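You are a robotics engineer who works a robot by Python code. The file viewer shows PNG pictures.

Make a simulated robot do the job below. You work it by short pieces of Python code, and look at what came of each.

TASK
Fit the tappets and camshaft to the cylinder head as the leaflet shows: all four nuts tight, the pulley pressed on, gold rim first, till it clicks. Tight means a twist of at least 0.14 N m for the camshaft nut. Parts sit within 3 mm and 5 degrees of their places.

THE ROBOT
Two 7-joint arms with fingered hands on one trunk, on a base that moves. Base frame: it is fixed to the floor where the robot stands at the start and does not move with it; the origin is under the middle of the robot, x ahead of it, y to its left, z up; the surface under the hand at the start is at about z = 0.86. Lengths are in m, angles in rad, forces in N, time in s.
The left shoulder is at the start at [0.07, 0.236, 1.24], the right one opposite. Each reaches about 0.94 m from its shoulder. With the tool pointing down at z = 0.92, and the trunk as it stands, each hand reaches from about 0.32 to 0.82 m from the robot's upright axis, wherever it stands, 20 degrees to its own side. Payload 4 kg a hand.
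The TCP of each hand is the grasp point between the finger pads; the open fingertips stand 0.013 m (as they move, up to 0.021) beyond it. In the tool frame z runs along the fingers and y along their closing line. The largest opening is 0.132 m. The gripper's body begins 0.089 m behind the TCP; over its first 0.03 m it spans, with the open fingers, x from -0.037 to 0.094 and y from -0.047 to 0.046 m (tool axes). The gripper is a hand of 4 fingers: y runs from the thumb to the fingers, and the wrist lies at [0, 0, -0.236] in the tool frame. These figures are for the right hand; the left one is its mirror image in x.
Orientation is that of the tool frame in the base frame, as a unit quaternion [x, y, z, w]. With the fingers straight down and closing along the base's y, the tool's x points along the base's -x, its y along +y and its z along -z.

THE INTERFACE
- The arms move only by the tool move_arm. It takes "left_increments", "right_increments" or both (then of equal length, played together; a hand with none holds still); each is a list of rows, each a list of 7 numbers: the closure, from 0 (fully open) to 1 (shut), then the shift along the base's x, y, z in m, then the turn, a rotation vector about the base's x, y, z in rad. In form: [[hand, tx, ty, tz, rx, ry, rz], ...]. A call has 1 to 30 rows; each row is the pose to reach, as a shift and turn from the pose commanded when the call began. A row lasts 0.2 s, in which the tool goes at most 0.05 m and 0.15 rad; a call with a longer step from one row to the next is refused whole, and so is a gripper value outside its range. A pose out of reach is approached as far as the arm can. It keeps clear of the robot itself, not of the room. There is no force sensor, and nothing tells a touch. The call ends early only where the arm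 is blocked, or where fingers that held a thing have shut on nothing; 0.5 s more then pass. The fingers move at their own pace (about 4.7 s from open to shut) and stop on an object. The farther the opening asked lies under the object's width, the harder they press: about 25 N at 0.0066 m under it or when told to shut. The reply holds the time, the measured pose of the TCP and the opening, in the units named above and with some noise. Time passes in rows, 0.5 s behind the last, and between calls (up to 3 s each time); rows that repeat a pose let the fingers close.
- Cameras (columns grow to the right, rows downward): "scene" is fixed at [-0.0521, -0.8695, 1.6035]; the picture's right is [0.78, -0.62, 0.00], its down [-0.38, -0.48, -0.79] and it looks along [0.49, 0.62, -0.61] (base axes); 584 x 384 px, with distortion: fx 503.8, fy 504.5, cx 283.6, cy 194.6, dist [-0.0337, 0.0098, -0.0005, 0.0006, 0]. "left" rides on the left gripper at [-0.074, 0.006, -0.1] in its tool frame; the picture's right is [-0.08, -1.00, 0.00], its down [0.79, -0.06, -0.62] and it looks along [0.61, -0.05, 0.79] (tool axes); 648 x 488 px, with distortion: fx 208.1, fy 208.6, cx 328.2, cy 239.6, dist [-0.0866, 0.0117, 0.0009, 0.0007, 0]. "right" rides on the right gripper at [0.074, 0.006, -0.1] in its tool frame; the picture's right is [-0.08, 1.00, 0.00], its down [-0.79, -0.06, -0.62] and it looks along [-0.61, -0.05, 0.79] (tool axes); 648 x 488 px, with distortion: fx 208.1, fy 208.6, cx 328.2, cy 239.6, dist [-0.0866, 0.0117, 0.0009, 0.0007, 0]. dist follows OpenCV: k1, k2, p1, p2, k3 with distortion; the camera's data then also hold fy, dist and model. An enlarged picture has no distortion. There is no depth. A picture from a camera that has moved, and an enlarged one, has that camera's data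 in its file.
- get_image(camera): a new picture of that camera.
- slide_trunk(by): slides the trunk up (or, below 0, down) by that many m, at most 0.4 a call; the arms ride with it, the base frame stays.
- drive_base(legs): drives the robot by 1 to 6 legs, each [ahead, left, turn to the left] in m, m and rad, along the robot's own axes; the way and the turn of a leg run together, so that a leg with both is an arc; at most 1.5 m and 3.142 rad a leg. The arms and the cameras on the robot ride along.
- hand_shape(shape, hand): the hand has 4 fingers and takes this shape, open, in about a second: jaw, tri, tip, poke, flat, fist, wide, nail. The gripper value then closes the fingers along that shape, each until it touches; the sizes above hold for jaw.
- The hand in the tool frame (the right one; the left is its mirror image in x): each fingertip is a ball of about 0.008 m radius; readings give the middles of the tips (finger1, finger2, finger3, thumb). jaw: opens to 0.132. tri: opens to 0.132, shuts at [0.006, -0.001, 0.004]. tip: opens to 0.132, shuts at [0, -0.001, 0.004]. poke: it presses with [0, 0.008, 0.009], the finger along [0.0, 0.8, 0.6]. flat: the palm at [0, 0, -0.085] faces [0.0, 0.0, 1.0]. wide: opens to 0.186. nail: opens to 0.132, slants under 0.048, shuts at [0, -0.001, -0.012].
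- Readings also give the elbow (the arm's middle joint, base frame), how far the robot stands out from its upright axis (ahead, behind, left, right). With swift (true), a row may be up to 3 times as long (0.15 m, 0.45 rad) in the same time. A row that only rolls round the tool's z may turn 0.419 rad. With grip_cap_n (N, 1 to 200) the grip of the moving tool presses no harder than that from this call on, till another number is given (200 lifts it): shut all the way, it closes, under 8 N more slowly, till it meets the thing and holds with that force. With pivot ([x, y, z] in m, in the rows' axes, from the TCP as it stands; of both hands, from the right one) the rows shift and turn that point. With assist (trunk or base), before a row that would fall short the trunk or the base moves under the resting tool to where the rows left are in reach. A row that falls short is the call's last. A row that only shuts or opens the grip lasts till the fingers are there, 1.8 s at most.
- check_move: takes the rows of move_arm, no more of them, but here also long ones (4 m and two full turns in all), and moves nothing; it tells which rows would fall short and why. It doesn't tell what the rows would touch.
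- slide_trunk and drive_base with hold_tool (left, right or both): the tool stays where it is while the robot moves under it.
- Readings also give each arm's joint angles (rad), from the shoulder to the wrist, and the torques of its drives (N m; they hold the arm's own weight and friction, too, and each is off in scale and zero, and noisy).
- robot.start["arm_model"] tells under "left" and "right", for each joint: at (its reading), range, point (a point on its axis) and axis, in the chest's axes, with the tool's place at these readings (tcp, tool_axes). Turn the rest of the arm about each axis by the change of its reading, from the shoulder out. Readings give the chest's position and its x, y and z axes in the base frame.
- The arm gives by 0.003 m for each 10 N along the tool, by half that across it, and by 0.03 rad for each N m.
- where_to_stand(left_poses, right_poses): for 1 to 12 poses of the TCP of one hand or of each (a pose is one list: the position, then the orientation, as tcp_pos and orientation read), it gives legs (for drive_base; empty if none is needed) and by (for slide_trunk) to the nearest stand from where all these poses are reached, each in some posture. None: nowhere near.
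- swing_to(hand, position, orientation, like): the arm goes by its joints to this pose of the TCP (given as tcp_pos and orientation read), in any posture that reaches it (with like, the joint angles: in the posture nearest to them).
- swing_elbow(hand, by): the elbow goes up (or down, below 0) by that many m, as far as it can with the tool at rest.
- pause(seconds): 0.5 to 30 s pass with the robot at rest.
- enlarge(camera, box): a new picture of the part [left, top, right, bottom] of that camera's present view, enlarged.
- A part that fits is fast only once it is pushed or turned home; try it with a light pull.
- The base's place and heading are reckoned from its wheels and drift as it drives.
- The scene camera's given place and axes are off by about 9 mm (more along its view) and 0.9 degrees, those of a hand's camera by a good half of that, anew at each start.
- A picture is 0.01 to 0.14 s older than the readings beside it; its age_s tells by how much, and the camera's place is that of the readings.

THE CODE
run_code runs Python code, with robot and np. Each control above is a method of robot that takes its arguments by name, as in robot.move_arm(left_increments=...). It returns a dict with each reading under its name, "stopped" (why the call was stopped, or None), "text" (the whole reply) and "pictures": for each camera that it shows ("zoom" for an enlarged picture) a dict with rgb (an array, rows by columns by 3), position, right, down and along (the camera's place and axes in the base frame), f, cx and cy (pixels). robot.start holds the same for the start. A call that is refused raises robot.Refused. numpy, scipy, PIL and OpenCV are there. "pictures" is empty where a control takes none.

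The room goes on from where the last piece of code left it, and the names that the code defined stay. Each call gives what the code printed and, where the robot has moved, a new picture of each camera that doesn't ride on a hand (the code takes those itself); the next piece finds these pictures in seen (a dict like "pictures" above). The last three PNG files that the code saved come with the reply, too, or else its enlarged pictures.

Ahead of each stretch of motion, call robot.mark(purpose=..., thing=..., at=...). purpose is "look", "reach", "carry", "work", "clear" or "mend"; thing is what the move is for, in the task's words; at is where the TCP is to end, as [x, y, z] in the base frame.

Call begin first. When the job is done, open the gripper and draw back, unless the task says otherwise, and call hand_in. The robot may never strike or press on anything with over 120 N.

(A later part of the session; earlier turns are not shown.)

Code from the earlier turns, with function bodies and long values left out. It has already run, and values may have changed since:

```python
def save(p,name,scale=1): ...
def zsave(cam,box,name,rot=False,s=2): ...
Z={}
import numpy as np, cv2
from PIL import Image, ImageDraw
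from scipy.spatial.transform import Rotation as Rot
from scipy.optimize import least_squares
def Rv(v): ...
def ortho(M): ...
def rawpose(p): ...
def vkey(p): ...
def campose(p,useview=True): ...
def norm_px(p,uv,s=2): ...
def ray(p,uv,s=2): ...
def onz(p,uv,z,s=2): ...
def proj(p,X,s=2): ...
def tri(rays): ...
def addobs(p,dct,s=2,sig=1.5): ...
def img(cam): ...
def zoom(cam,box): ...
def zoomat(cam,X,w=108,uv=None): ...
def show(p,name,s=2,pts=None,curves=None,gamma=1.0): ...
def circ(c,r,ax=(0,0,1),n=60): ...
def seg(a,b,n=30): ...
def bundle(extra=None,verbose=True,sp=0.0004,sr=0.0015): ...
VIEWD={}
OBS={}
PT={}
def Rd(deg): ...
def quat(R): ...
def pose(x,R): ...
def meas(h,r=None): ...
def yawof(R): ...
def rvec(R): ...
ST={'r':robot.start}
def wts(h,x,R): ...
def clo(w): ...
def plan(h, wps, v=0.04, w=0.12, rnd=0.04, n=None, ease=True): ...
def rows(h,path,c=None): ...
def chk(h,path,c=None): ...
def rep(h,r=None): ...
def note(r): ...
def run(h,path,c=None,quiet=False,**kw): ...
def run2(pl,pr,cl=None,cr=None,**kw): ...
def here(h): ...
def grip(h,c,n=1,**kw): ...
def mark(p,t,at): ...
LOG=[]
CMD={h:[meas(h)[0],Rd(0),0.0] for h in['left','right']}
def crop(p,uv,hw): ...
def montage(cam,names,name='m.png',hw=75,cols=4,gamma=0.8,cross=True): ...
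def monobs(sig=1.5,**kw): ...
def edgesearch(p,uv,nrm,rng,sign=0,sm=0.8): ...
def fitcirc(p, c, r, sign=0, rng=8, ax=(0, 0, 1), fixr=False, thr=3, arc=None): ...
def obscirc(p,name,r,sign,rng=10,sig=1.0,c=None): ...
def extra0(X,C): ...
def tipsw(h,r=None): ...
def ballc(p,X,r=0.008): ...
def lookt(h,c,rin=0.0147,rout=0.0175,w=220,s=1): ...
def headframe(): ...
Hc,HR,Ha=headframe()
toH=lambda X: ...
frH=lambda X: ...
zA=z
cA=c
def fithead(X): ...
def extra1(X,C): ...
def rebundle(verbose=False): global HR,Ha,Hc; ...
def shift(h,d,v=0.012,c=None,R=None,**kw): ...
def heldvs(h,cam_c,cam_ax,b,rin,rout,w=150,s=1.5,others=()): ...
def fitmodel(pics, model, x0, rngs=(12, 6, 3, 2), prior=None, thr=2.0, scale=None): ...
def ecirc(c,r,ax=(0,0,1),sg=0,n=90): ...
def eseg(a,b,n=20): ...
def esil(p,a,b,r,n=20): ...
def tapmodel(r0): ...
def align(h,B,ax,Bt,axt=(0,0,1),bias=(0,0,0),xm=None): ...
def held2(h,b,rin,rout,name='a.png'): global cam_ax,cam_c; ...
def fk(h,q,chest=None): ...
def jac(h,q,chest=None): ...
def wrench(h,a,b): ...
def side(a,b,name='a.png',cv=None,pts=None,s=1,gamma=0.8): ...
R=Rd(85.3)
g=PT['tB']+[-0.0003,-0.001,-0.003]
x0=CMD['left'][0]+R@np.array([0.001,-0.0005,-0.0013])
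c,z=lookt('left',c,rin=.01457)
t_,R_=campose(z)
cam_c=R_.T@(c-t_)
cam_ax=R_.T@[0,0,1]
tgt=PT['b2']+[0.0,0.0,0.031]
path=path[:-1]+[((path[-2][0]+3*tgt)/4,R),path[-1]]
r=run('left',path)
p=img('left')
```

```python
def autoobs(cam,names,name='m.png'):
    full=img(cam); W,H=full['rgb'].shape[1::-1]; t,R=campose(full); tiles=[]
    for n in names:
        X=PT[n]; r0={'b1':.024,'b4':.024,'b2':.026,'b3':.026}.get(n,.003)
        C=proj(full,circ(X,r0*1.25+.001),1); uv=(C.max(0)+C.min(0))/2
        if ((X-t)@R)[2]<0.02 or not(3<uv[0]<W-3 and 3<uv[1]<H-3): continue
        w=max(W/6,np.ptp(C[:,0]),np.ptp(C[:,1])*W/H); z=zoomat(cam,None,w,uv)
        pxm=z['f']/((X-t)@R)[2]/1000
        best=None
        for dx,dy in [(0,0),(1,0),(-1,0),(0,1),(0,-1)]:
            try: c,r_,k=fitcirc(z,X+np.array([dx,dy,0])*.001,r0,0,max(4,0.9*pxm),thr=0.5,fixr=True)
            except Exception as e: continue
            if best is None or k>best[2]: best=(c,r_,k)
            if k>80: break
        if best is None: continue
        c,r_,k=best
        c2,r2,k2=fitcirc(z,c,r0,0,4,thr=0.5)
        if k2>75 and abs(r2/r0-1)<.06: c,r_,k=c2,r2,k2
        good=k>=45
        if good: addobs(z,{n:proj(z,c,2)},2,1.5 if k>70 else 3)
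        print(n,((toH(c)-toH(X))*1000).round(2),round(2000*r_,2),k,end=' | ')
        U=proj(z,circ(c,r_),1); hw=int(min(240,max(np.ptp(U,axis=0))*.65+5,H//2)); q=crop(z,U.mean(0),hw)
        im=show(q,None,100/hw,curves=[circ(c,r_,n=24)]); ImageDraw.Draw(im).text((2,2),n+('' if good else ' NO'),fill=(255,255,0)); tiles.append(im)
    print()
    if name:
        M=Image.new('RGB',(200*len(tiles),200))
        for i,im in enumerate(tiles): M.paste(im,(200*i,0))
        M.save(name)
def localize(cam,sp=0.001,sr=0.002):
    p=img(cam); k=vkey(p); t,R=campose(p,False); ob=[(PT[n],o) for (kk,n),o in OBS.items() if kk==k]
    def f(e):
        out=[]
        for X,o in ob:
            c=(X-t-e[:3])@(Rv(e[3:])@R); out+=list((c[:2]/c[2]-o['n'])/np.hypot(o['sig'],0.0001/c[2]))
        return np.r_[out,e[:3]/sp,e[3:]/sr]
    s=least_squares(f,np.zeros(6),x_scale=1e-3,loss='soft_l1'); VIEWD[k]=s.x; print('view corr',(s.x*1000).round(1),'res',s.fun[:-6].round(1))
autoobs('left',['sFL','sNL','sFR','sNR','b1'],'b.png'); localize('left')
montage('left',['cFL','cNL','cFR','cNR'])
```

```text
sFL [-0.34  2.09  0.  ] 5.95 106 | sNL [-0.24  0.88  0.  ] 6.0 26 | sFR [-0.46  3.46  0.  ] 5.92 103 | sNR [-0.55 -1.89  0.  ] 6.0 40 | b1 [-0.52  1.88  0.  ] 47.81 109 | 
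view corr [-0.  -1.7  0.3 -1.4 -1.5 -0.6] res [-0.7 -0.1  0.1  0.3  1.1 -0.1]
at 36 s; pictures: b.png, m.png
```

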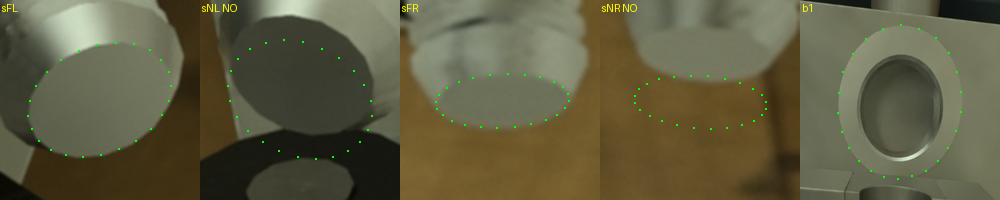

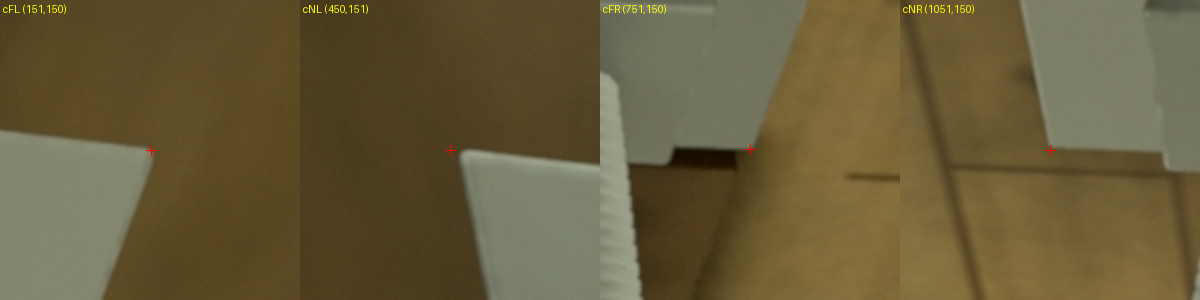

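```python
monobs(sig=3,cFL=(152,152),cNL=(463,151),cFR=(752,148),cNR=(1051,148))
autoobs('left',['sNL','sNR'],None)
def rebundle(verbose=False):
    global Hc,HR,Ha
    V=bundle(extra1,verbose=verbose,sp=0.0008,sr=0.002)
    c,th,_=fithead(PT); Hc=np.r_[c,PT['cFL'][2]]; HR=Rv([0,0,th]); Ha=np.degrees(th); print('head',Hc,Ha,'ring z',PT['b2'][2]-Hc[2],'stud',PT['sFL'][2]-Hc[2],'table',PT['m1'][2]); return V
V=rebundle(); print(VIEWD[vkey(img('left'))]*1000)
def held3(h,b,rin,rout,name='a.png'):
    global cam_c,cam_ax
    t_,R_=campose(img(h)); c=t_+R_@cam_c; ax=R_@cam_ax
    z=zoomat(h,c-[0,0,0.015],130); zs=zoomat('scene',c,97); zs['rs']=0.4
    x,k=fitmodel([z],tapmodel(rin),np.r_[c,ax[:2]/ax[2]],rngs=(14,6,3,2)); ax=np.r_[x[3:],1]; ax/=np.linalg.norm(ax); c=x[:3]
    cb=PT[b]; B=c-.026*ax
    print('hand only: tilt',np.degrees(ax[:2]).round(1),k,'foot off mm',((toH(B)-toH(cb))*1000).round(2),'top off',((toH(c)-toH(cb))*1000).round(2))
    try:
        cs,rs,ks=fitcirc(zs,c,rin,1,4,ax=ax,fixr=True); X,e=tri([ray(zs,proj(zs,cs)),ray(z,proj(z,c))]); print('with scene: top off',((toH(X)-toH(cb))*1000).round(2),e,ks)
    except Exception as e: print('no scene')
    cam_c=R_.T@(c-t_); cam_ax=R_.T@ax
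    side(z,zs,name,cv=[circ(c,rin,ax),circ(B+.0005*ax,rout,ax),circ(cb,rout+.0085)])
    return c,ax
c,ax=held3('left','b2',.01457,.0175)
```

```text
sNL [0.05 0.16 0.  ] 5.94 110 | sNR [-0.06  0.48  0.  ] 6.0 99 | 
rms 0.36 bad []
scene [ -3.2  -4.1  -4.2   3.8 -14.1  -6.4] +- [2.7 2.8 2.5 1.4 2.1 1.9]
left [ 2.2 -2.9  2.1  2.   3.4 -0.9] +- [0.8 2.  2.6 1.1 1.8 2. ]
right [ 6.  -1.3 -7.1  4.3 -3.   3.1] +- [1.2 2.2 2.8 2.6 2.4 2.6]
head [ 0.416  -0.1666  0.9599] -4.8135613303577856 ring z 0.00068873167721617 stud 0.06718508504733023 table 0.8600514360363317
[-0.001  -1.3513  0.4307 -0.8562  0.5657  0.2605]
hand only: tilt [-1.   0.6] (82, 85) foot off mm [-0.42  0.86  7.61] top off [-0.88  1.12 33.61]
with scene: top off [-0.96  1.23 33.7 ] [0.08, 0.08] 68
at 36 s; pictures: a.png
```

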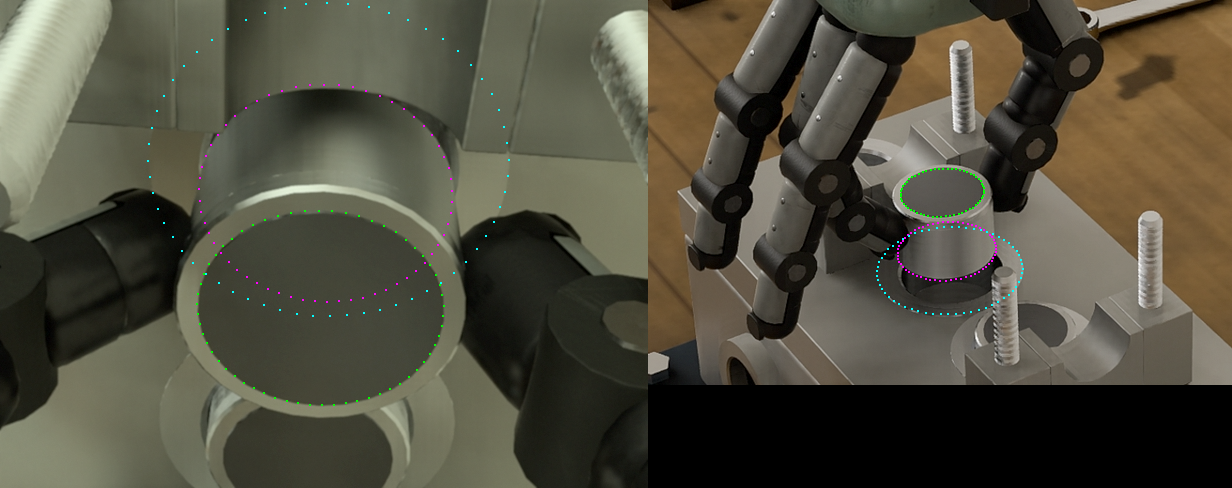

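```python
x0,R0=here('left'); d=HR@np.array([0.0005,-0.0009,0])
r=run('left',[(x0+d+[0,0,-dz],R0) for dz in(.003,.0055,.0062)])
def loc(h,names):
    autoobs(h,names,None); localize(h); autoobs(h,names,None); localize(h)
loc('left',['sFL','sNL','sFR','sNR','b1'])
c,ax=held3('left','b2',.01457,.0175)
```

```text
TEXT: ["left joints allow a turn about the tool's z of: [1.745, -2.967]"]
left t 36.9 tcp [ 0.418  -0.1409  0.9865] err mm [-0.8  0.8  1.1] rot mrad [-3.  0.  1.] yaw 85.4 w 0.0291 stop None
   q [ 2.073 -0.204 -1.902  1.62  -1.103  0.464  0.201] tau [15.68  6.23  7.7  -4.03  0.07 -0.11 -0.04] chest 1.2383
   tips [[-0.0233, 0.0782, 0.0035], [0.0002, 0.0226, 0.0056], [0.023, 0.0784, 0.004], [-0.0004, -0.0243, 0.0031]]
sFL [-1.36  1.01  0.  ] 5.94 107 | sNL [-0.95  1.04  0.  ] 5.92 99 | sFR [-1.37  1.9   0.  ] 5.95 111 | sNR [-1.    1.93  0.  ] 5.95 101 | b1 [-1.13  0.77  0.  ] 47.75 111 | 
view corr [ 1.  -0.8  0.4 -0.1 -0.1  0.3] res [ 0.1 -0.  -0.   0.1 -0.1 -0.   0.1  0.  -0.   0.1]
sFL [-0.02 -0.01  0.  ] 5.98 111 | sNL [0.01 0.01 0.  ] 5.96 103 | sFR [0.01 0.04 0.  ] 6.0 105 | sNR [-0.    0.02  0.  ] 5.99 96 | b1 [ 0.02 -0.01  0.  ] 47.9 110 | 
view corr [ 1.  -0.8  0.4 -0.1 -0.1  0.2] res [ 0.2 -0.   0.   0.1 -0.2  0.   0.1 -0.  -0.1  0. ]
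hand only: tilt [-1.   0.7] (85, 86) foot off mm [ 0.13 -0.05  2.15] top off [-0.34  0.23 28.14]
with scene: top off [-0.38  0.33 28.24] [0.04, 0.04] 75
at 37 s; pictures: scene, a.png
```

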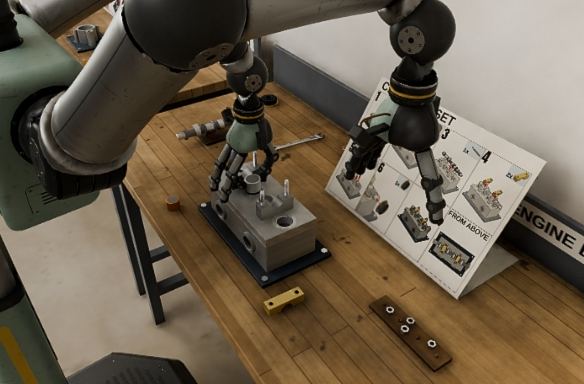

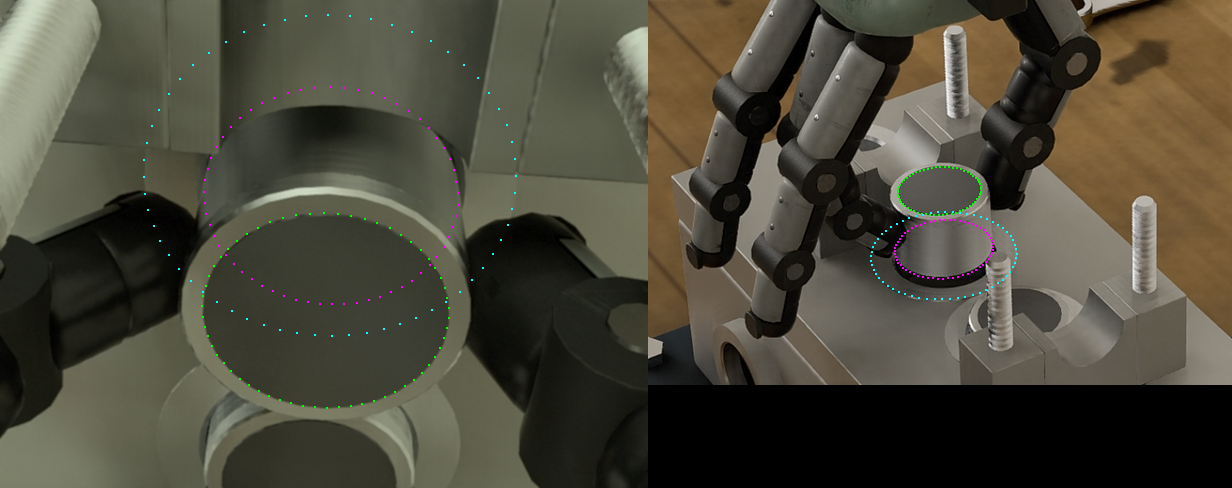

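```python
import io,contextlib
def loc(h,names):
    with contextlib.redirect_stdout(io.StringIO()):
        autoobs(h,names,None); localize(h); autoobs(h,names,None)
    localize(h)
x0,R0=here('left')
r=run('left',[(x0+[0,0,-dz],R0) for dz in(.002,.0045,.007,.009)])
loc('left',['sFL','sNL','sFR','sNR','b1'])
c,ax=held3('left','b2',.01457,.0175)
```

```text
TEXT: ["left joints allow a turn about the tool's z of: [1.745, -2.967]"]
left t 38.0 tcp [ 0.4188 -0.1428  0.9801] err mm [ 0.  -1.1  3.7] rot mrad [-4. -1.  1.] yaw 85.4 w 0.029 stop None
   q [ 2.059 -0.206 -1.909  1.62  -1.096  0.45   0.202] tau [14.12  5.05  5.91 -2.76 -0.94  0.51 -0.02] chest 1.2393
   tips [[-0.0233, 0.0782, 0.0035], [0.0005, 0.022, 0.0047], [0.023, 0.0784, 0.004], [-0.0004, -0.0243, 0.0031]]
view corr [ 0.8 -0.1  0.2  0.4 -0.2 -0.5] res [ 0.1  0.1  0.   0.  -0.2 -0.1  0.   0.   0.  -0. ]
hand only: tilt [ 1.6 -0.7] (44, 53) foot off mm [-0.78  2.3  -0.9 ] top off [-0.01  2.06 25.09]
with scene: top off [ 0.3   1.02 23.97] [0.26, 0.26] 8
at 38 s; pictures: scene, a.png
```

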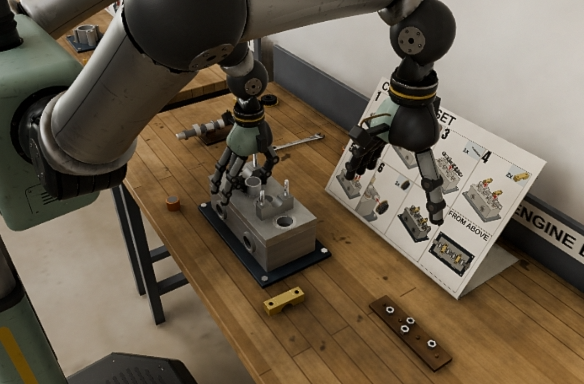

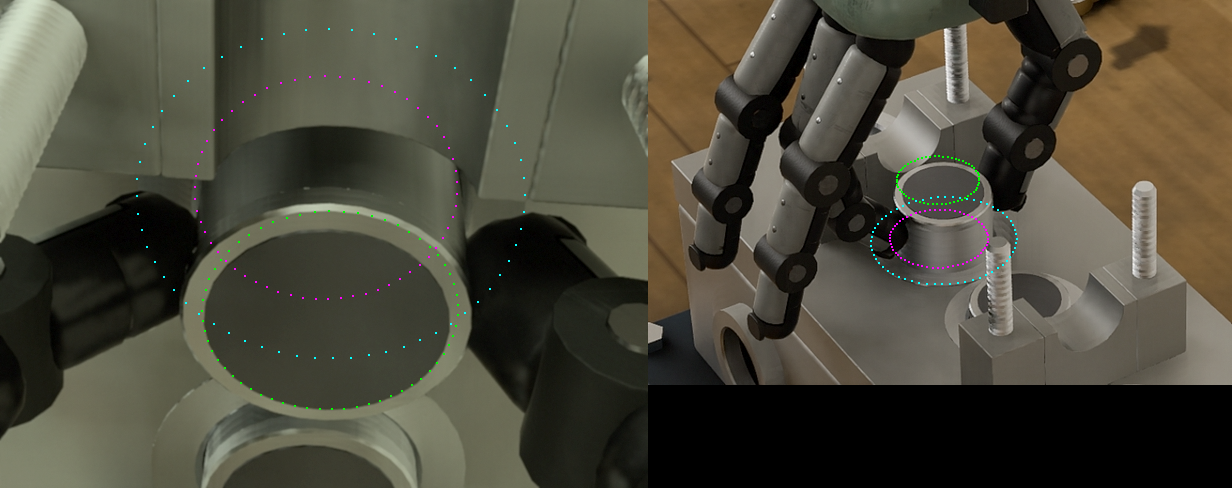

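```python
print(wrench('left',LOG[-2],LOG[-1]))
z=zoomat('left',c-[0,0,.015],130); zs=zoomat('scene',PT['b2']+[0,0,.015],97); zs['rs']=.4
x,k=fitmodel([z],tapmodel(.01457),np.r_[PT['b2']+[0,-.001,.0235],0,-0.07],rngs=(10,6,3,2)); ax=np.r_[x[3:],1]; ax/=np.linalg.norm(ax)
print(toH(x[:3]),np.degrees(x[3:]),k,'foot',toH(x[:3]-.026*ax))
t_,R_=campose(z); cam_c=R_.T@(x[:3]-t_); cam_ax=R_.T@ax
q=crop(zs,proj(zs,PT['b2']+[0,0,.01],1),110); show(q,'a.png',4,curves=[circ(x[:3],.01457,ax,30)],gamma=.8)
```

```text
[ 0.67 -1.53  2.96 -0.76 -0.15 -0.02]
[-0.0003  0.0243  0.0227] [-0.8145 -3.574 ] (88, 90) foot [-0.0001  0.026  -0.0033]
at 38 s; pictures: a.png
```

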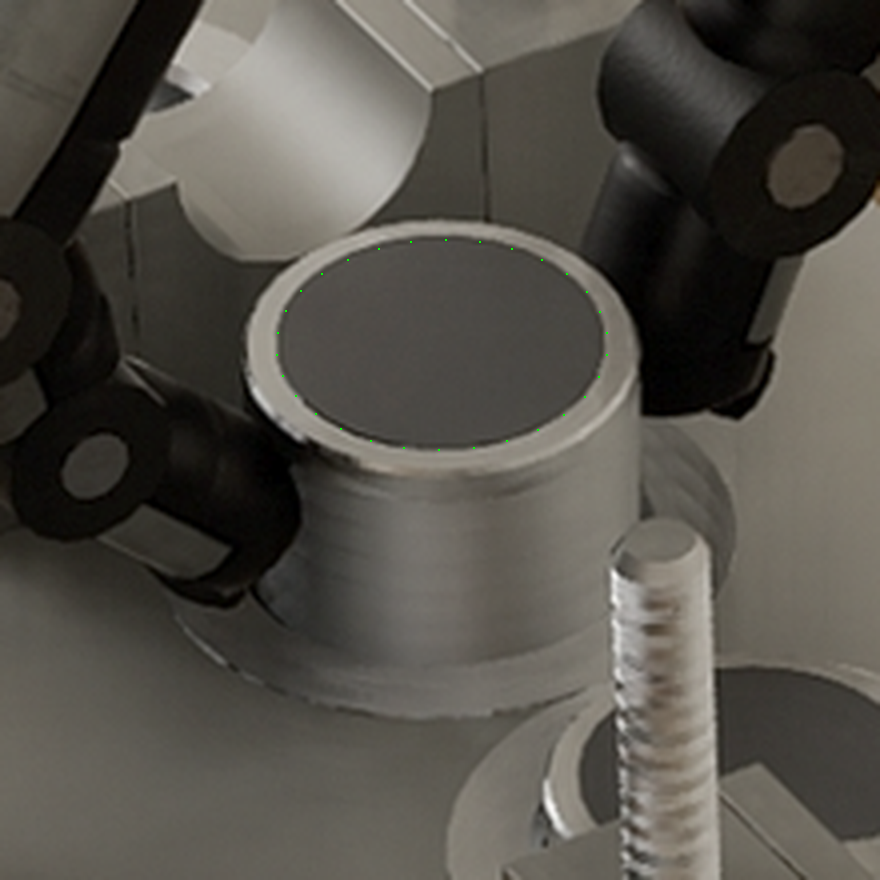

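```python
x0,R0=here('left'); d=HR@np.array([0.0001,0.0009,0])
mark('mend','steel tappet',x0+d)
r=run('left',[(x0+d*.5+[0,0,.0015],R0),(x0+d+[0,0,.002],R0)])
loc('left',['sFL','sNL','sFR','sNR','b1'])
def held3(h,b,rin,rout,name='a.png'):
    global cam_c,cam_ax
    t_,R_=campose(img(h)); c=t_+R_@cam_c; ax=R_@cam_ax
    z=zoomat(h,c-[0,0,0.015],130); zs=zoomat('scene',c,97); zs['rs']=0.4
    best=None
    for dt in (0,.06,-.06):
        x,k=fitmodel([z],tapmodel(rin),np.r_[c+[0,dt*.008,0],ax[:2]/ax[2]+[0,dt]],rngs=(12,6,3,2))
        if best is None or k[0]>best[1][0]: best=(x,k)
        if k[0]>75: break
    x,k=best; ax=np.r_[x[3:],1]; ax/=np.linalg.norm(ax); c=x[:3]
    cb=PT[b]; B=c-.026*ax
    print('hand only: tilt',np.degrees(ax[:2]).round(1),k,'foot off mm',((toH(B)-toH(cb))*1000).round(2),'top off',((toH(c)-toH(cb))*1000).round(2))
    try:
        cs,rs,ks=fitcirc(zs,c,rin,1,4,ax=ax,fixr=True); X,e=tri([ray(zs,proj(zs,cs)),ray(z,proj(z,c))]); print('with scene: top off',((toH(X)-toH(cb))*1000).round(2),e,ks)
    except Exception as e: print('no scene')
    cam_c=R_.T@(c-t_); cam_ax=R_.T@ax
    side(z,zs,name,cv=[circ(c,rin,ax),circ(B+.0005*ax,rout,ax),circ(cb,rout+.0085)])
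    return c,ax
c,ax=held3('left','b2',.01457,.0175)
```

```text
TEXT: ["left joints allow a turn about the tool's z of: [1.745, -2.967]"]
left t 38.7 tcp [ 0.4181 -0.141   0.9796] err mm [-0.8 -0.2  1.2] rot mrad [-6. -3.  1.] yaw 85.4 w 0.029 stop None
   q [ 2.061 -0.202 -1.908  1.623 -1.096  0.452  0.201] tau [15.24  5.51  5.82 -2.93 -1.15  0.46 -0.13] chest 1.2393
   tips [[-0.0233, 0.0782, 0.0035], [-0.0001, 0.0226, 0.005], [0.023, 0.0784, 0.004], [-0.0004, -0.0243, 0.0031]]
view corr [ 0.8 -0.5  0.   0.3 -0.4 -0.5] res [ 0.2  0.1 -0.1 -0.1 -0.  -0.1 -0.1 -0.1  0.1  0.2]
hand only: tilt [-0.6 -1.5] (88, 89) foot off mm [ 0.03 -0.08 -3.41] top off [-0.19 -0.76 22.58]
with scene: top off [-0.24 -0.66 22.68] [0.05, 0.05] 78
at 39 s; pictures: scene, a.png
```

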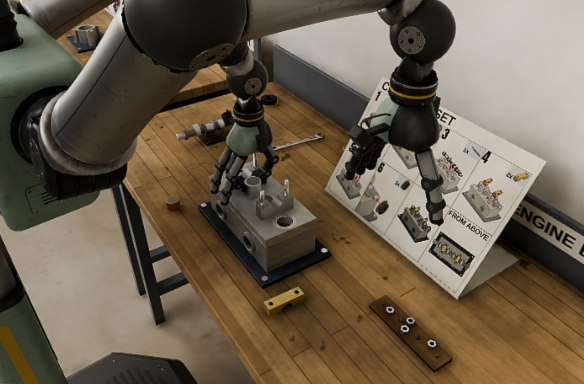

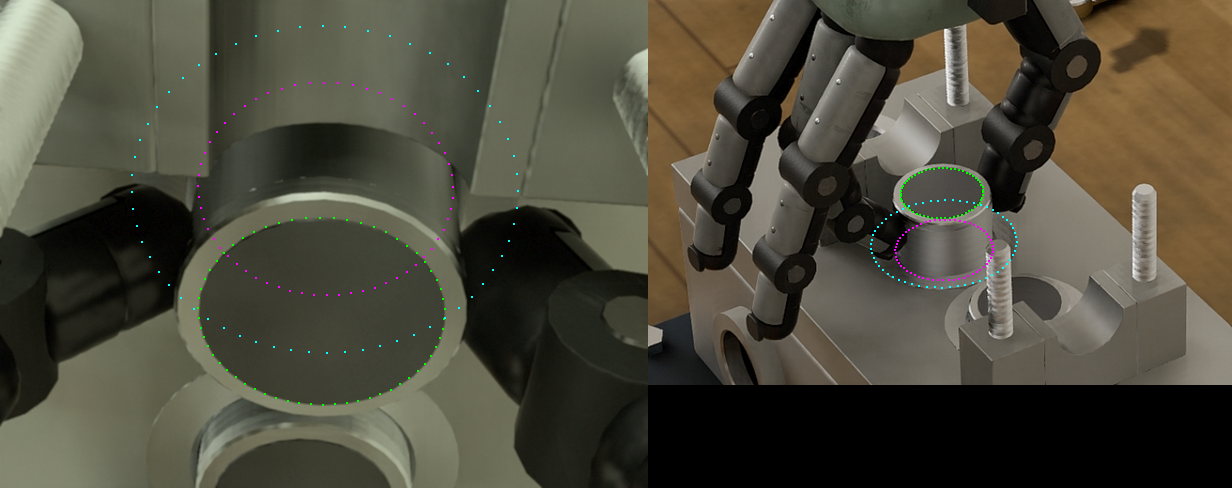

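```python
x0,R0=here('left'); d=HR@np.array([0.0001,0.0007,0])
mark('carry','steel tappet',x0+d-[0,0,.004])
r=run('left',[(x0+d+[0,0,-dz],R0) for dz in(0,.0015,.0035)])
loc('left',['sFL','sNL','sFR','sNR','b1'])
c,ax=held3('left','b2',.01457,.0175)
```

```text
TEXT: ["left joints allow a turn about the tool's z of: [1.745, -2.967]"]
left t 39.7 tcp [ 0.4184 -0.1416  0.9784] err mm [-0.7 -1.5  3.5] rot mrad [-7. -1. -1.] yaw 85.2 w 0.0291 stop None
   q [ 2.058 -0.202 -1.909  1.621 -1.094  0.447  0.201] tau [14.02  4.47  3.79 -1.93 -1.65  0.51 -0.17] chest 1.2393
   tips [[-0.0233, 0.0782, 0.0035], [-0.0005, 0.021, 0.0052], [0.023, 0.0784, 0.004], [-0.0004, -0.0243, 0.0031]]
view corr [-0.2  1.6 -0.8  1.1 -0.7 -0.6] res [-0.1 -0.1  0.2 -0.1 -0.   0.1 -0.1  0.   0.1 -0.1]
hand only: tilt [-0.4 -4.3] (89, 90) foot off mm [ 0.05  0.01 -4.27] top off [ 0.05 -1.97 21.65]
with scene: top off [-0.01 -1.81 21.81] [0.05, 0.05] 77
at 40 s; pictures: scene, a.png
```

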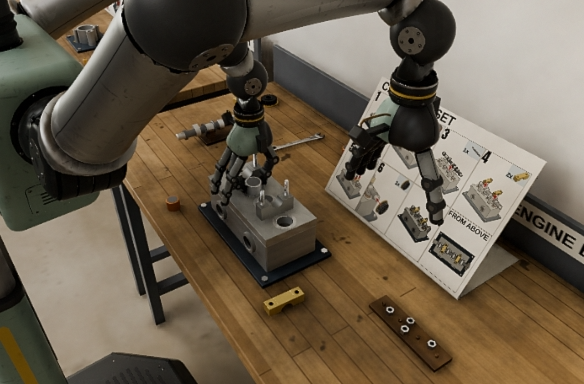

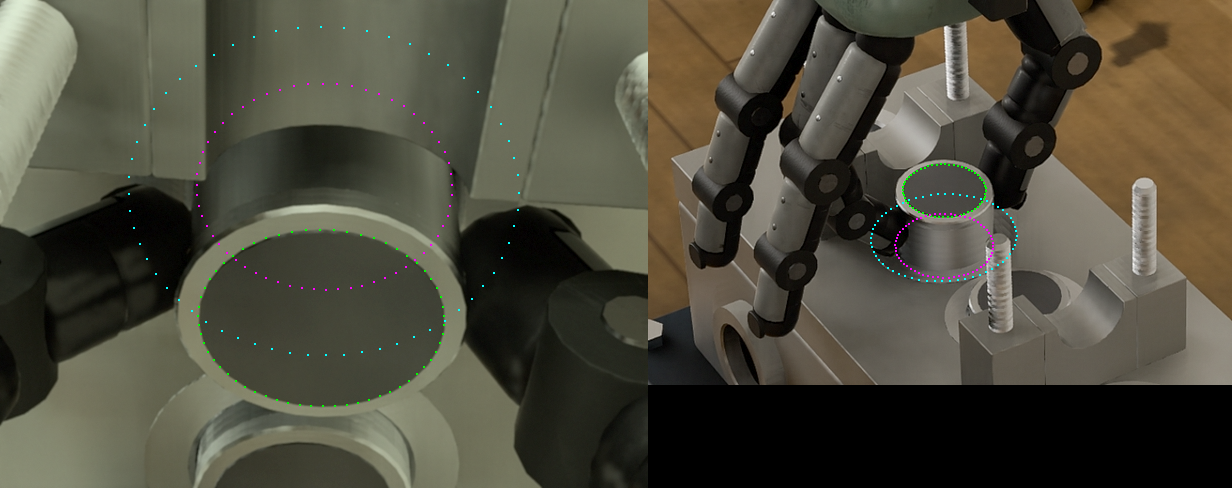

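```python
x0,R0=here('left'); d=HR@np.array([-0.0003,-0.002,0])
mark('mend','steel tappet',x0+d)
r=run('left',[(x0+d*.6+[0,0,.003],R0),(x0+d+[0,0,.0035],R0),(x0+d+[0,0,.002],R0),(x0+d+[0,0,0],R0)])
loc('left',['sFL','sNL','sFR','sNR','b1'])
c,ax=held3('left','b2',.01457,.0175)
```

```text
TEXT: ["left joints allow a turn about the tool's z of: [1.745, -2.967]"]
left t 40.9 tcp [ 0.419  -0.142   0.9758] err mm [0.4 0.1 0.9] rot mrad [-1.  1.  1.] yaw 85.4 w 0.0291 stop None
   q [ 2.054 -0.208 -1.913  1.616 -1.096  0.447  0.201] tau [16.12  5.07  7.27 -4.13 -0.34 -0.09 -0.06] chest 1.2396
   tips [[-0.0233, 0.0782, 0.0035], [0.0, 0.0222, 0.0051], [0.023, 0.0784, 0.004], [-0.0004, -0.0243, 0.0031]]
view corr [ 0.3  0.3  0.5  0.3 -1.2 -0.1] res [ 0.1  0.2 -0.3 -0.2  0.1  0.1  0.1 -0.3  0.3  0.1]
hand only: tilt [-0.9  1.8] (86, 86) foot off mm [ 0.17 -0.45 -7.37] top off [-0.29  0.32 18.61]
with scene: top off [-0.32  0.33 18.6 ] [0.03, 0.03] 72
at 41 s; pictures: scene, a.png
```

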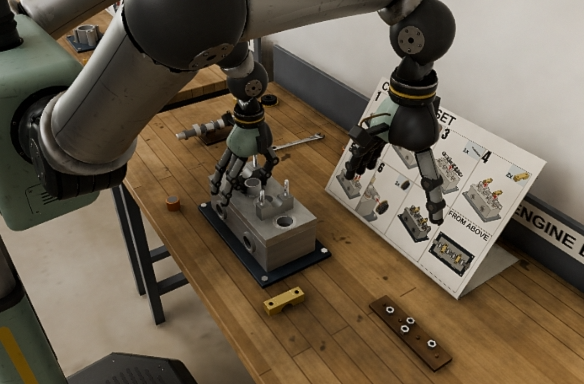

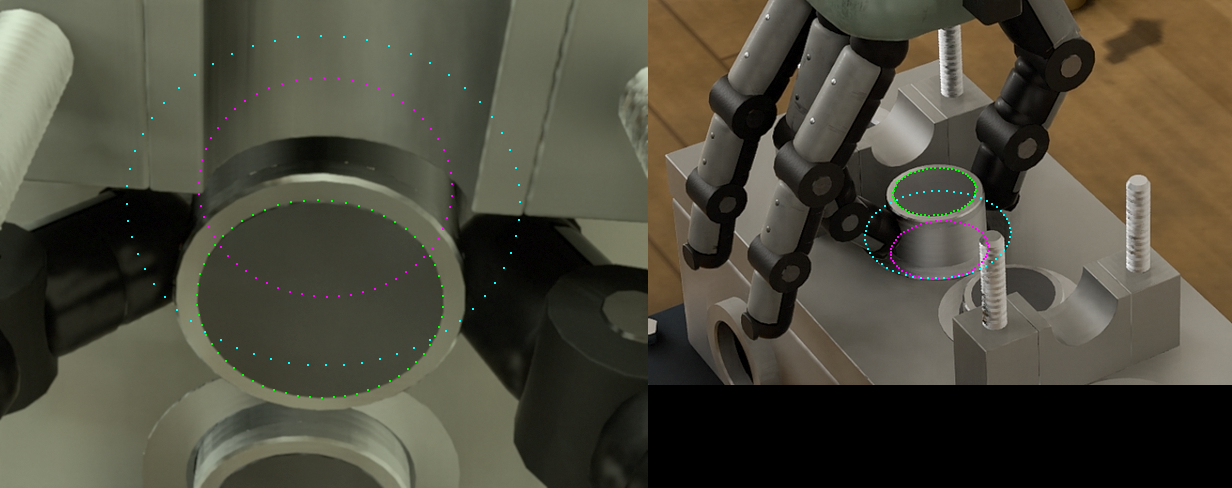

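```python
mark('clear','steel tappet',CMD['left'][0]+[0,0,.03])
x0,R0=here('left')
r=run('left',[(x0,R0),(x0+[0,0,.008],R0),(x0+[0,0,.024],R0),(x0+[0,0,.035],R0)],clo(0.05))
def seated(b,rin):
    zs=zoomat('scene',PT[b],97); t,_=campose(zs)
    c,r_,k=fitcirc(zs,PT[b]+[0,0,.007],rin,1,5,fixr=True); X,e=tri([ray(zs,proj(zs,c)),(PT[b],np.array([0,0,1.]))]); print(b,'height',(X[2]-Hc[2])*1000,e,k)
    show(zs,'a.png',1,curves=[circ(c,rin)])
seated('b2',.01457)
def Rt(psi,tilt): return Rv([0,0,np.radians(psi)])@Rv([0,-np.radians(tilt),0])@np.diag([-1.,1,-1])
g=PT['tO2']-[0,0,.004]
for psi in(-20,-35):
  for tilt in(25,35,45):
    Rg=Rt(psi,tilt)
    print(psi,tilt,chk('left',[(np.array([.42,-.14,1.08]),R0),(np.array([.55,0.03,1.08]),Rt(40,tilt/2)),(g+[-.03,.02,.08],Rg),(g,Rg),(g+[-.03,.02,.08],Rg),(PT['b1']+[0,.04,.08],Rt(-94.8,tilt)),(PT['b1']+[0,0,.015],Rt(-94.8,tilt))])[:200])
```

```text
TEXT: ["left joints allow a turn about the tool's z of: [1.92, -2.793]"]
left t 43.2 tcp [ 0.4176 -0.1408  1.0117] err mm [-1.   1.3  1.8] rot mrad [-1. -1.  1.] yaw 85.4 w 0.049 stop None
   q [ 2.112 -0.187 -1.866  1.62  -1.134  0.504  0.19 ] tau [15.84  5.46  7.38 -4.85 -0.23  0.15 -0.04] chest 1.2396
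   tips [[-0.0228, 0.1013, -0.0124], [0.001, 0.0331, 0.0051], [0.0228, 0.1021, -0.0123], [-0.0003, -0.033, 0.0036]]
b2 height 7.841127514467527 [0.15, 0.15] 93
-20 25 every row is in reach
-20 35 every row is in reach
-20 45 left hand would fall short: row 6, 7 (row 6: joint 3, 7 at its end (1 is at the shoulder); short by 0.011 m and 0.052 rad; another posture of the arm reaches the last pose; with assist the robot looks
-35 25 every row is in reach
-35 35 every row is in reach
-35 45 left hand would fall short: row 6, 7 (row 6: joint 3, 7 at its end (1 is at the shoulder); short by 0.019 m and 0.07 rad; another posture of the arm reaches the last pose; with assist the robot looks
at 43 s; pictures: scene, a.png
```

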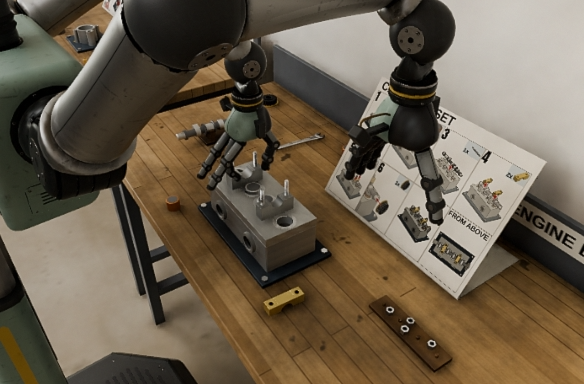

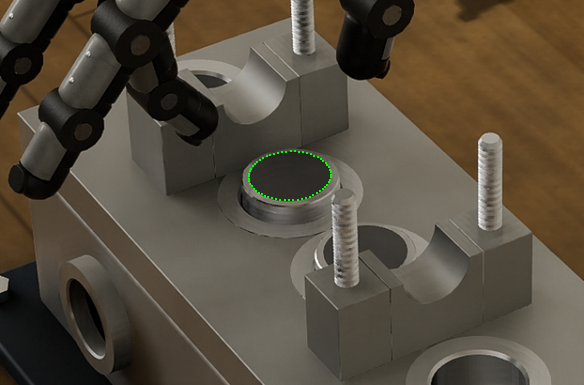

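```python
Rg=Rt(-25,26); x0,R0=here('left')
g=PT['tO2']+[0,0,-.008]-Rg@np.array([0,-.0005,.0045])
mark('reach','copper tappet',g)
path=plan('left',[(np.r_[x0[:2],1.075],R0),(np.array([.54,-0.02,1.07]),Rt(35,10)),(g+[-.04,.03,.10],Rt(-20,26)),(g+[-.003,.003,.035],Rg)],v=0.042,w=0.135,rnd=0.03)
print(len(path),chk('left',path))
r=run('left',path,clo(0.047))
p=img('left'); show(p,'b.png',1.5)
c,z=lookt('left',PT['tO2'],rin=.01257,rout=.0155)
```

```text
19 every row is in reach
TEXT: ["left joints allow a turn about the tool's z of: [0.873, -6.283]"]
left t 47.8 tcp [ 0.778  -0.051   0.9181] err mm [1.7 2.  0.8] rot mrad [-1.  3. -5.] yaw -25.3 w 0.0466 stop None
   q [ 1.71  -0.155 -2.264  0.733 -0.74   0.342 -2.416] tau [24.12  0.87  4.97 -5.33  0.6  -0.45 -0.04] chest 1.2394
   tips [[-0.0228, 0.1013, -0.0124], [-0.0004, 0.0319, 0.0057], [0.0228, 0.1021, -0.0123], [0.0, -0.0329, 0.0034]]
centre [ 0.7804 -0.0601  0.8863] dia 26.08 26 in tool [ 0.0085 -0.0071  0.0313]
at 48 s; pictures: scene, b.png, a.png
```

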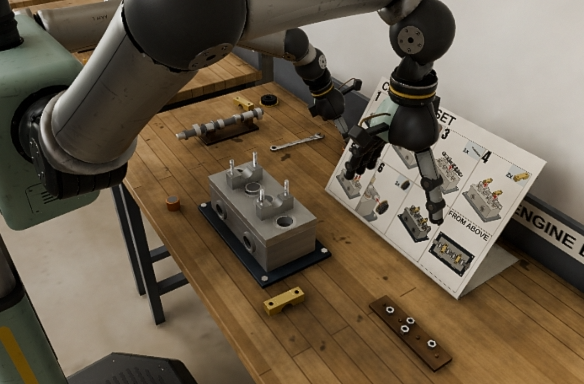

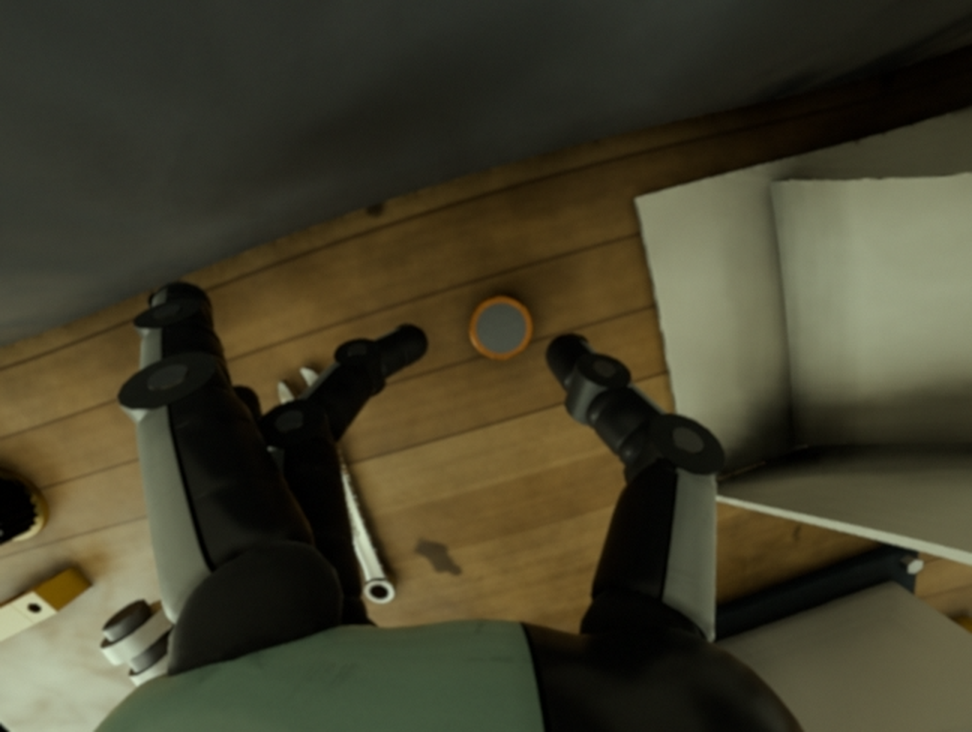

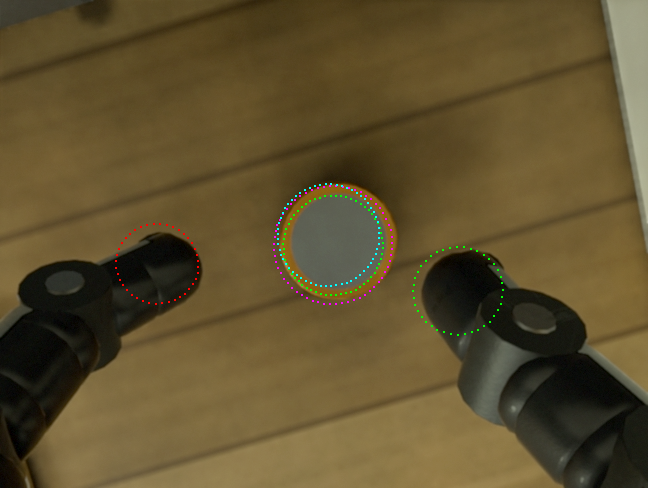

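```python
def chroma(p):
    q=dict(p); a=p['rgb'].astype(float); g=np.clip(200*(a[...,0]-a[...,2])/(a.sum(2)/1.5+20),0,255); q['rgb']=np.repeat(g[...,None],3,2).astype(np.uint8); return q
z=zoomat('left',c,108); c,r_=obscirc(chroma(z),'tO2',.0125,1,14,c=onz(zoomat('left',PT['tO2'],220),(338,241),.886,1))
PT['capLl']=onz(Z['s_pul'],(212,278),PT['capLr'][2])
montage('left',['wr','boFR','capLr','m6'])
print('back',[onz(p,uv,.86,1.5) for uv in[(100,310),(300,215),(500,160)]], tipsw('left')+(g-CMD['left'][0]))
```

```text
tO2 [ 0.7808 -0.0618  0.886 ] dia 25.03 120
back [array([0.8816, 0.1628, 0.86  ]), array([0.8768, 0.0177, 0.86  ]), array([ 0.8621, -0.0939,  0.86  ])] [[ 0.8379  0.0312  0.904 ]
 [ 0.7972 -0.0264  0.8781]
 [ 0.8012  0.0494  0.884 ]
 [ 0.7683 -0.0844  0.8801]]
at 48 s; pictures: m.png
```

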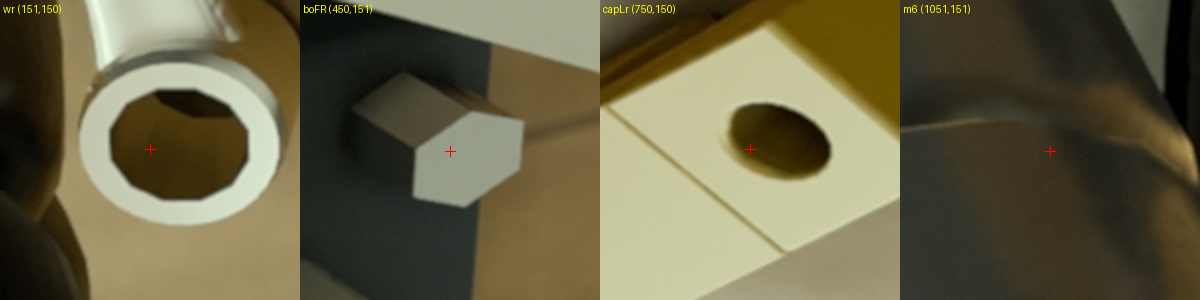

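```python
del OBS[(vkey(z),'tO2')]
def toward(h,X,tool):
    xm,Rm=meas(h); return np.array(X)-(xm+Rm@np.array(tool))
d=toward('left',c-[0,0,.0075],[-.0005,-.0005,.0045]); print(d)
x0,R0=here('left')
r=run('left',[(x0+d*[a,a,b],R0) for a,b in[(.5,.2),(.9,.55),(1,.87),(1,1)]],clo(0.043))
def looko(h,c,w=200):
    z=zoomat(h,c,w); c,r_,n=fitcirc(chroma(z),c,.0125,1,16); x,Rm=meas(h); T=tipsw(h)
    print('centre',c,'dia',round(2000*r_,2),n,'pinch off',(toward(h,c-[0,0,.0075],[0,-.0005,.0045])*1000).round(1))
    show(z,'a.png',1,curves=[circ(c,r_),circ(c-[0,0,.0255],.0155),ballc(z,T[1],.0085),ballc(z,T[3],.0095)],gamma=0.7); return c,z
c,z=looko('left',c)
```

```text
[ 0.0008 -0.0093 -0.0358]
TEXT: ["left joints allow a turn about the tool's z of: [0.873, -6.283]"]
left t 49.8 tcp [ 0.7751 -0.0621  0.8813] err mm [-2.1  0.2 -0.2] rot mrad [-1.  3. -5.] yaw -25.3 w 0.042 stop None
   q [ 1.614 -0.197 -2.236  0.625 -0.749  0.309 -2.475] tau [24.32  0.36  4.41 -5.04  0.72 -0.41 -0.05] chest 1.239
   tips [[-0.0232, 0.0989, -0.0097], [-0.0002, 0.0291, 0.0063], [0.0235, 0.1031, -0.0121], [-0.001, -0.0312, 0.0034]]
centre [ 0.7817 -0.0604  0.886 ] dia 25.25 120 pinch off [5.  3.  1.2]
at 50 s; pictures: scene, a.png
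```

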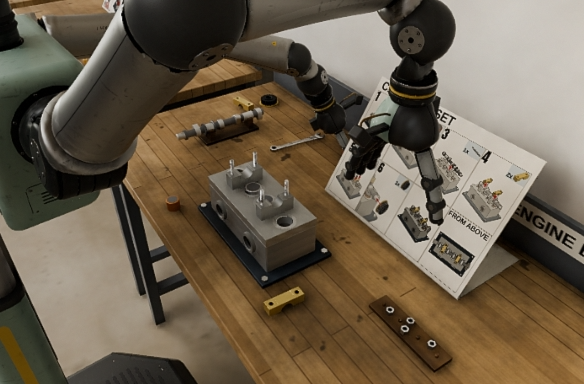

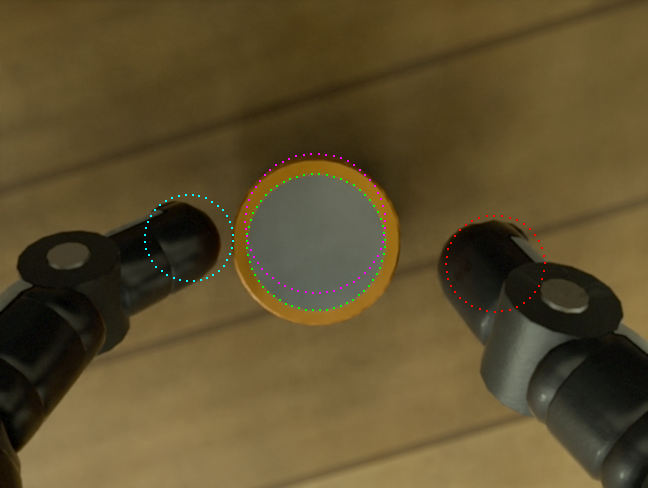

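```python
views={k:o['p'] for (k,n),o in OBS.items() if k[0]=='left'}; views[vkey(z)]=z; views[vkey(zA)]=zA; views[vkey(p)]=p
MM=[];RR=[]
for k,pp in views.items():
    t,Rc=rawpose(pp)
    l=min([robot.start]+LOG,key=lambda l:np.linalg.norm(meas('left',l)[0]+meas('left',l)[1]@[-.074,.006,-.1]-t))
    x,Rm=meas('left',l); MM.append(Rm.T@(t-x)); RR.append(Rm.T@Rc); print(l['clock'],MM[-1],rvec(RR[-1]))
```

```text
0.9 [-0.0735  0.0076 -0.1002] [-0.5043  0.545  -1.5818]
4.5 [-0.0753  0.0058 -0.1009] [-0.5048  0.5446 -1.5821]
6.8 [-0.075   0.0065 -0.1006] [-0.5016  0.545  -1.5823]
14.8 [-0.0756  0.0066 -0.1014] [-0.5033  0.5432 -1.5819]
35.9 [-0.0756  0.0069 -0.1006] [-0.5036  0.542  -1.5802]
36.9 [-0.0754  0.0073 -0.0997] [-0.503   0.5449 -1.5799]
38.7 [-0.0738  0.0069 -0.1003] [-0.5049  0.5429 -1.5814]
38.7 [-0.075   0.0069 -0.1009] [-0.5054  0.5432 -1.5813]
38.0 [-0.0747  0.0065 -0.0998] [-0.5083  0.5473 -1.5795]
39.7 [-0.0747  0.0067 -0.0984] [-0.5022  0.5399 -1.5847]
49.8 [-0.0744  0.0079 -0.1027] [-0.5078  0.5458 -1.5828]
9.1 [-0.0753  0.0058 -0.098 ] [-0.5044  0.5429 -1.5826]
47.8 [-0.0728  0.0047 -0.1013] [-0.5055  0.5451 -1.5803]
at 50 s; pictures: none, as the robot has not moved
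```

```python
RmL=Rot.from_matrix(RR).mean().as_matrix(); S_=np.diag([-1.,1,1])
MOUNT={'left':(np.array([-.0744,.0064,-.1002]),RmL),'right':(np.array([.0744,.0064,-.1002]),S_@RmL@S_)}
print(MOUNT['right'][1].T)
def toolpose(p):
    t,Rc=rawpose(p); m,Rm=MOUNT[p['cam']]; e=VIEWD.get(vkey(p),np.zeros(6))
    Rt_=Rv(e[3:])@Rc@Rm.T; return t+e[:3]-Rt_@m,Rt_
def intool(p,X):
    x,R_=toolpose(p); return (np.array(X)-x)@R_
def fromtool(p,X):
    x,R_=toolpose(p); return np.array(X)@R_.T+x
def balls(p):
    T=fromtool(p,np.array(ST['r'][p['cam']+'_fingertips'])*[0,1,1]); return [ballc(p,T[1],.0082),ballc(p,T[3],.0095)]
print('A in tool',intool(zA,fitcirc(zA,cA,.0145,1,6)[0]))
def looko(h,c,w=200):
    z=zoomat(h,c,w); c,r_,n=fitcirc(chroma(z),c,.0125,1,16); t,_=campose(z); c=t+(c-t)*(.0125/r_)
    off=c-[0,0,.0075]-fromtool(z,[0,-.0005,.0045])
    print('centre',c,'dia',round(2000*r_,2),n,'pinch off',(off*1000).round(1),'tool',(off@toolpose(z)[1]*1000).round(1))
    show(z,'a.png',1,curves=[circ(c,.0125),circ(c-[0,0,.0255],.0155)]+balls(z),gamma=0.7); return c,z,off
c,z,off=looko('left',c)
```

```text
[[-0.0772  0.997  -0.0007]
 [-0.7856 -0.0613 -0.6157]
 [-0.6139 -0.047   0.788 ]]
A in tool [ 0.0009 -0.0006 -0.0033]
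centre [ 0.7818 -0.0605  0.8872] dia 25.25 120 pinch off [5.9 0.9 0.1] tool [-4.5  3.4  2. ]
at 50 s; pictures: a.png
```

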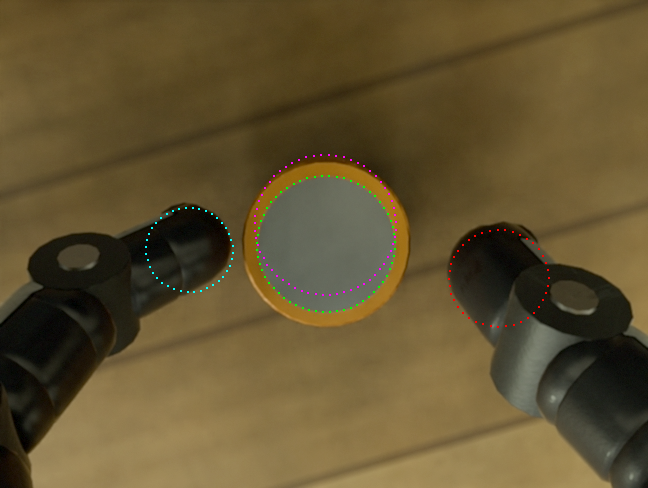

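```python
x0,R0=here('left')
r=run('left',[(x0+off*.9,R0)],clo(0.039))
c,z,off=looko('left',c)
```

```text
TEXT: ["left joints allow a turn about the tool's z of: [0.698, -5.934]"]
left t 50.5 tcp [ 0.7804 -0.0593  0.8806] err mm [-2.1  2.2 -1.1] rot mrad [-1.  3. -5.] yaw -25.3 w 0.0381 stop None
   q [ 1.599 -0.222 -2.258  0.562 -0.744  0.347 -2.487] tau [24.8   0.66  3.73 -5.    0.72 -0.43 -0.06] chest 1.239
   tips [[-0.0228, 0.0996, -0.0104], [0.0002, 0.0257, 0.0062], [0.0236, 0.1035, -0.013], [-0.0006, -0.029, 0.0027]]
centre [ 0.7819 -0.0613  0.8864] dia 24.85 120 pinch off [ 0.5 -0.5  0.7] tool [-0.9 -0.3 -0.4]
at 50 s; pictures: scene, a.png
```

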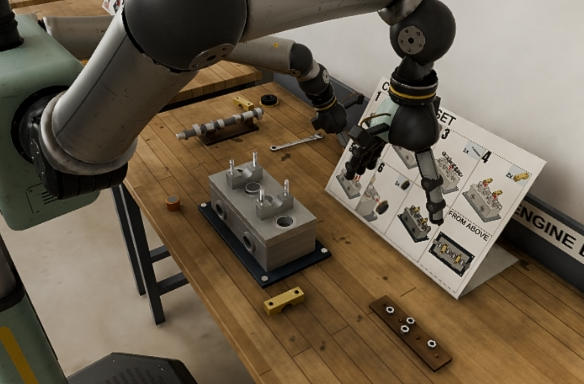

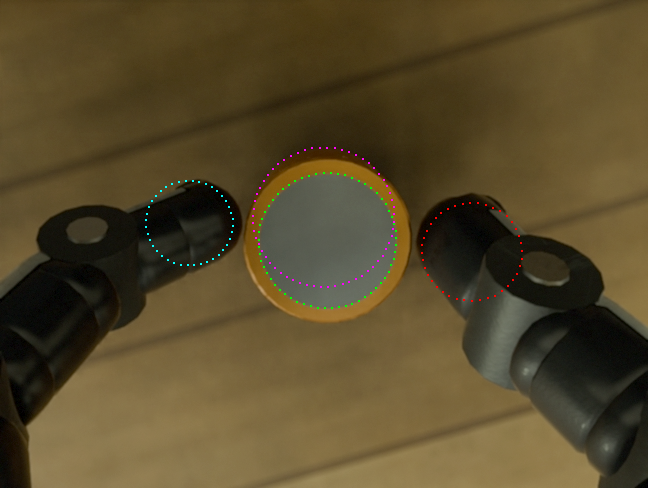

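```python
r=grip('left',clo(0.022),grip_cap_n=12)
c,z,off=looko('left',c)
assert 0.024<r['left_grip_width']<0.032
t_,R_=campose(z); cam_c=R_.T@(c-t_); cam_ax=R_.T@[0,0,1]; ct=intool(z,c)
Rp=Rt(-94.8,26); x0,R0=here('left')
tgt=PT['b1']+[0,0,0.040]-Rp@ct
mark('carry','copper tappet',tgt-[0,0,.021])
path=plan('left',[(x0+[-.012,.008,.05],R0),(x0+[-.11,.06,.15],Rt(-35,26)),(tgt+[0.02,.03,.065],Rt(-88,26)),(tgt+[0,.002,.025],Rp),(tgt,Rp)],v=0.035,w=.12,rnd=0.03)
print(len(path),chk('left',path))
r=run('left',path)
p=img('left'); show(p,'b.png',1.5)
```

```text
TEXT: ["left joints allow a turn about the tool's z of: [0.698, -5.934]"]
left t 51.9 tcp [ 0.7805 -0.059   0.8808] err mm [-2.   2.5 -0.9] rot mrad [-1.  3. -5.] yaw -25.3 w 0.0269 stop None
   q [ 1.599 -0.222 -2.258  0.564 -0.744  0.346 -2.487] tau [24.06 -0.52  4.27 -5.42  0.75 -0.3  -0.09] chest 1.239
   tips [[-0.023, 0.0883, 0.0007], [0.0001, 0.0204, 0.0052], [0.0225, 0.092, -0.0029], [0.0006, -0.0228, 0.0035]]
centre [ 0.7819 -0.0609  0.8865] dia 25.02 120 pinch off [ 0.4 -0.4  0.7] tool [-0.8 -0.2 -0.4]
17 every row is in reach
TEXT: ["left joints allow a turn about the tool's z of: [0.0, -6.109]"]
left t 56.4 tcp [ 0.4233 -0.0675  0.9967] err mm [-1.8 -1.   0.2] rot mrad [4. 3. 2.] yaw -94.7 w 0.0269 stop None
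   q [ 2.073  0.356 -2.033  2.063 -0.644  0.253 -3.004] tau [17.09  0.47  8.58 -3.46  0.9  -0.15 -0.05] chest 1.2386
   tips [[-0.0225, 0.0869, 0.0], [0.0001, 0.0204, 0.0052], [0.0231, 0.0787, 0.0043], [0.0006, -0.0228, 0.0035]]
at 56 s; pictures: scene, a.png, b.png
```

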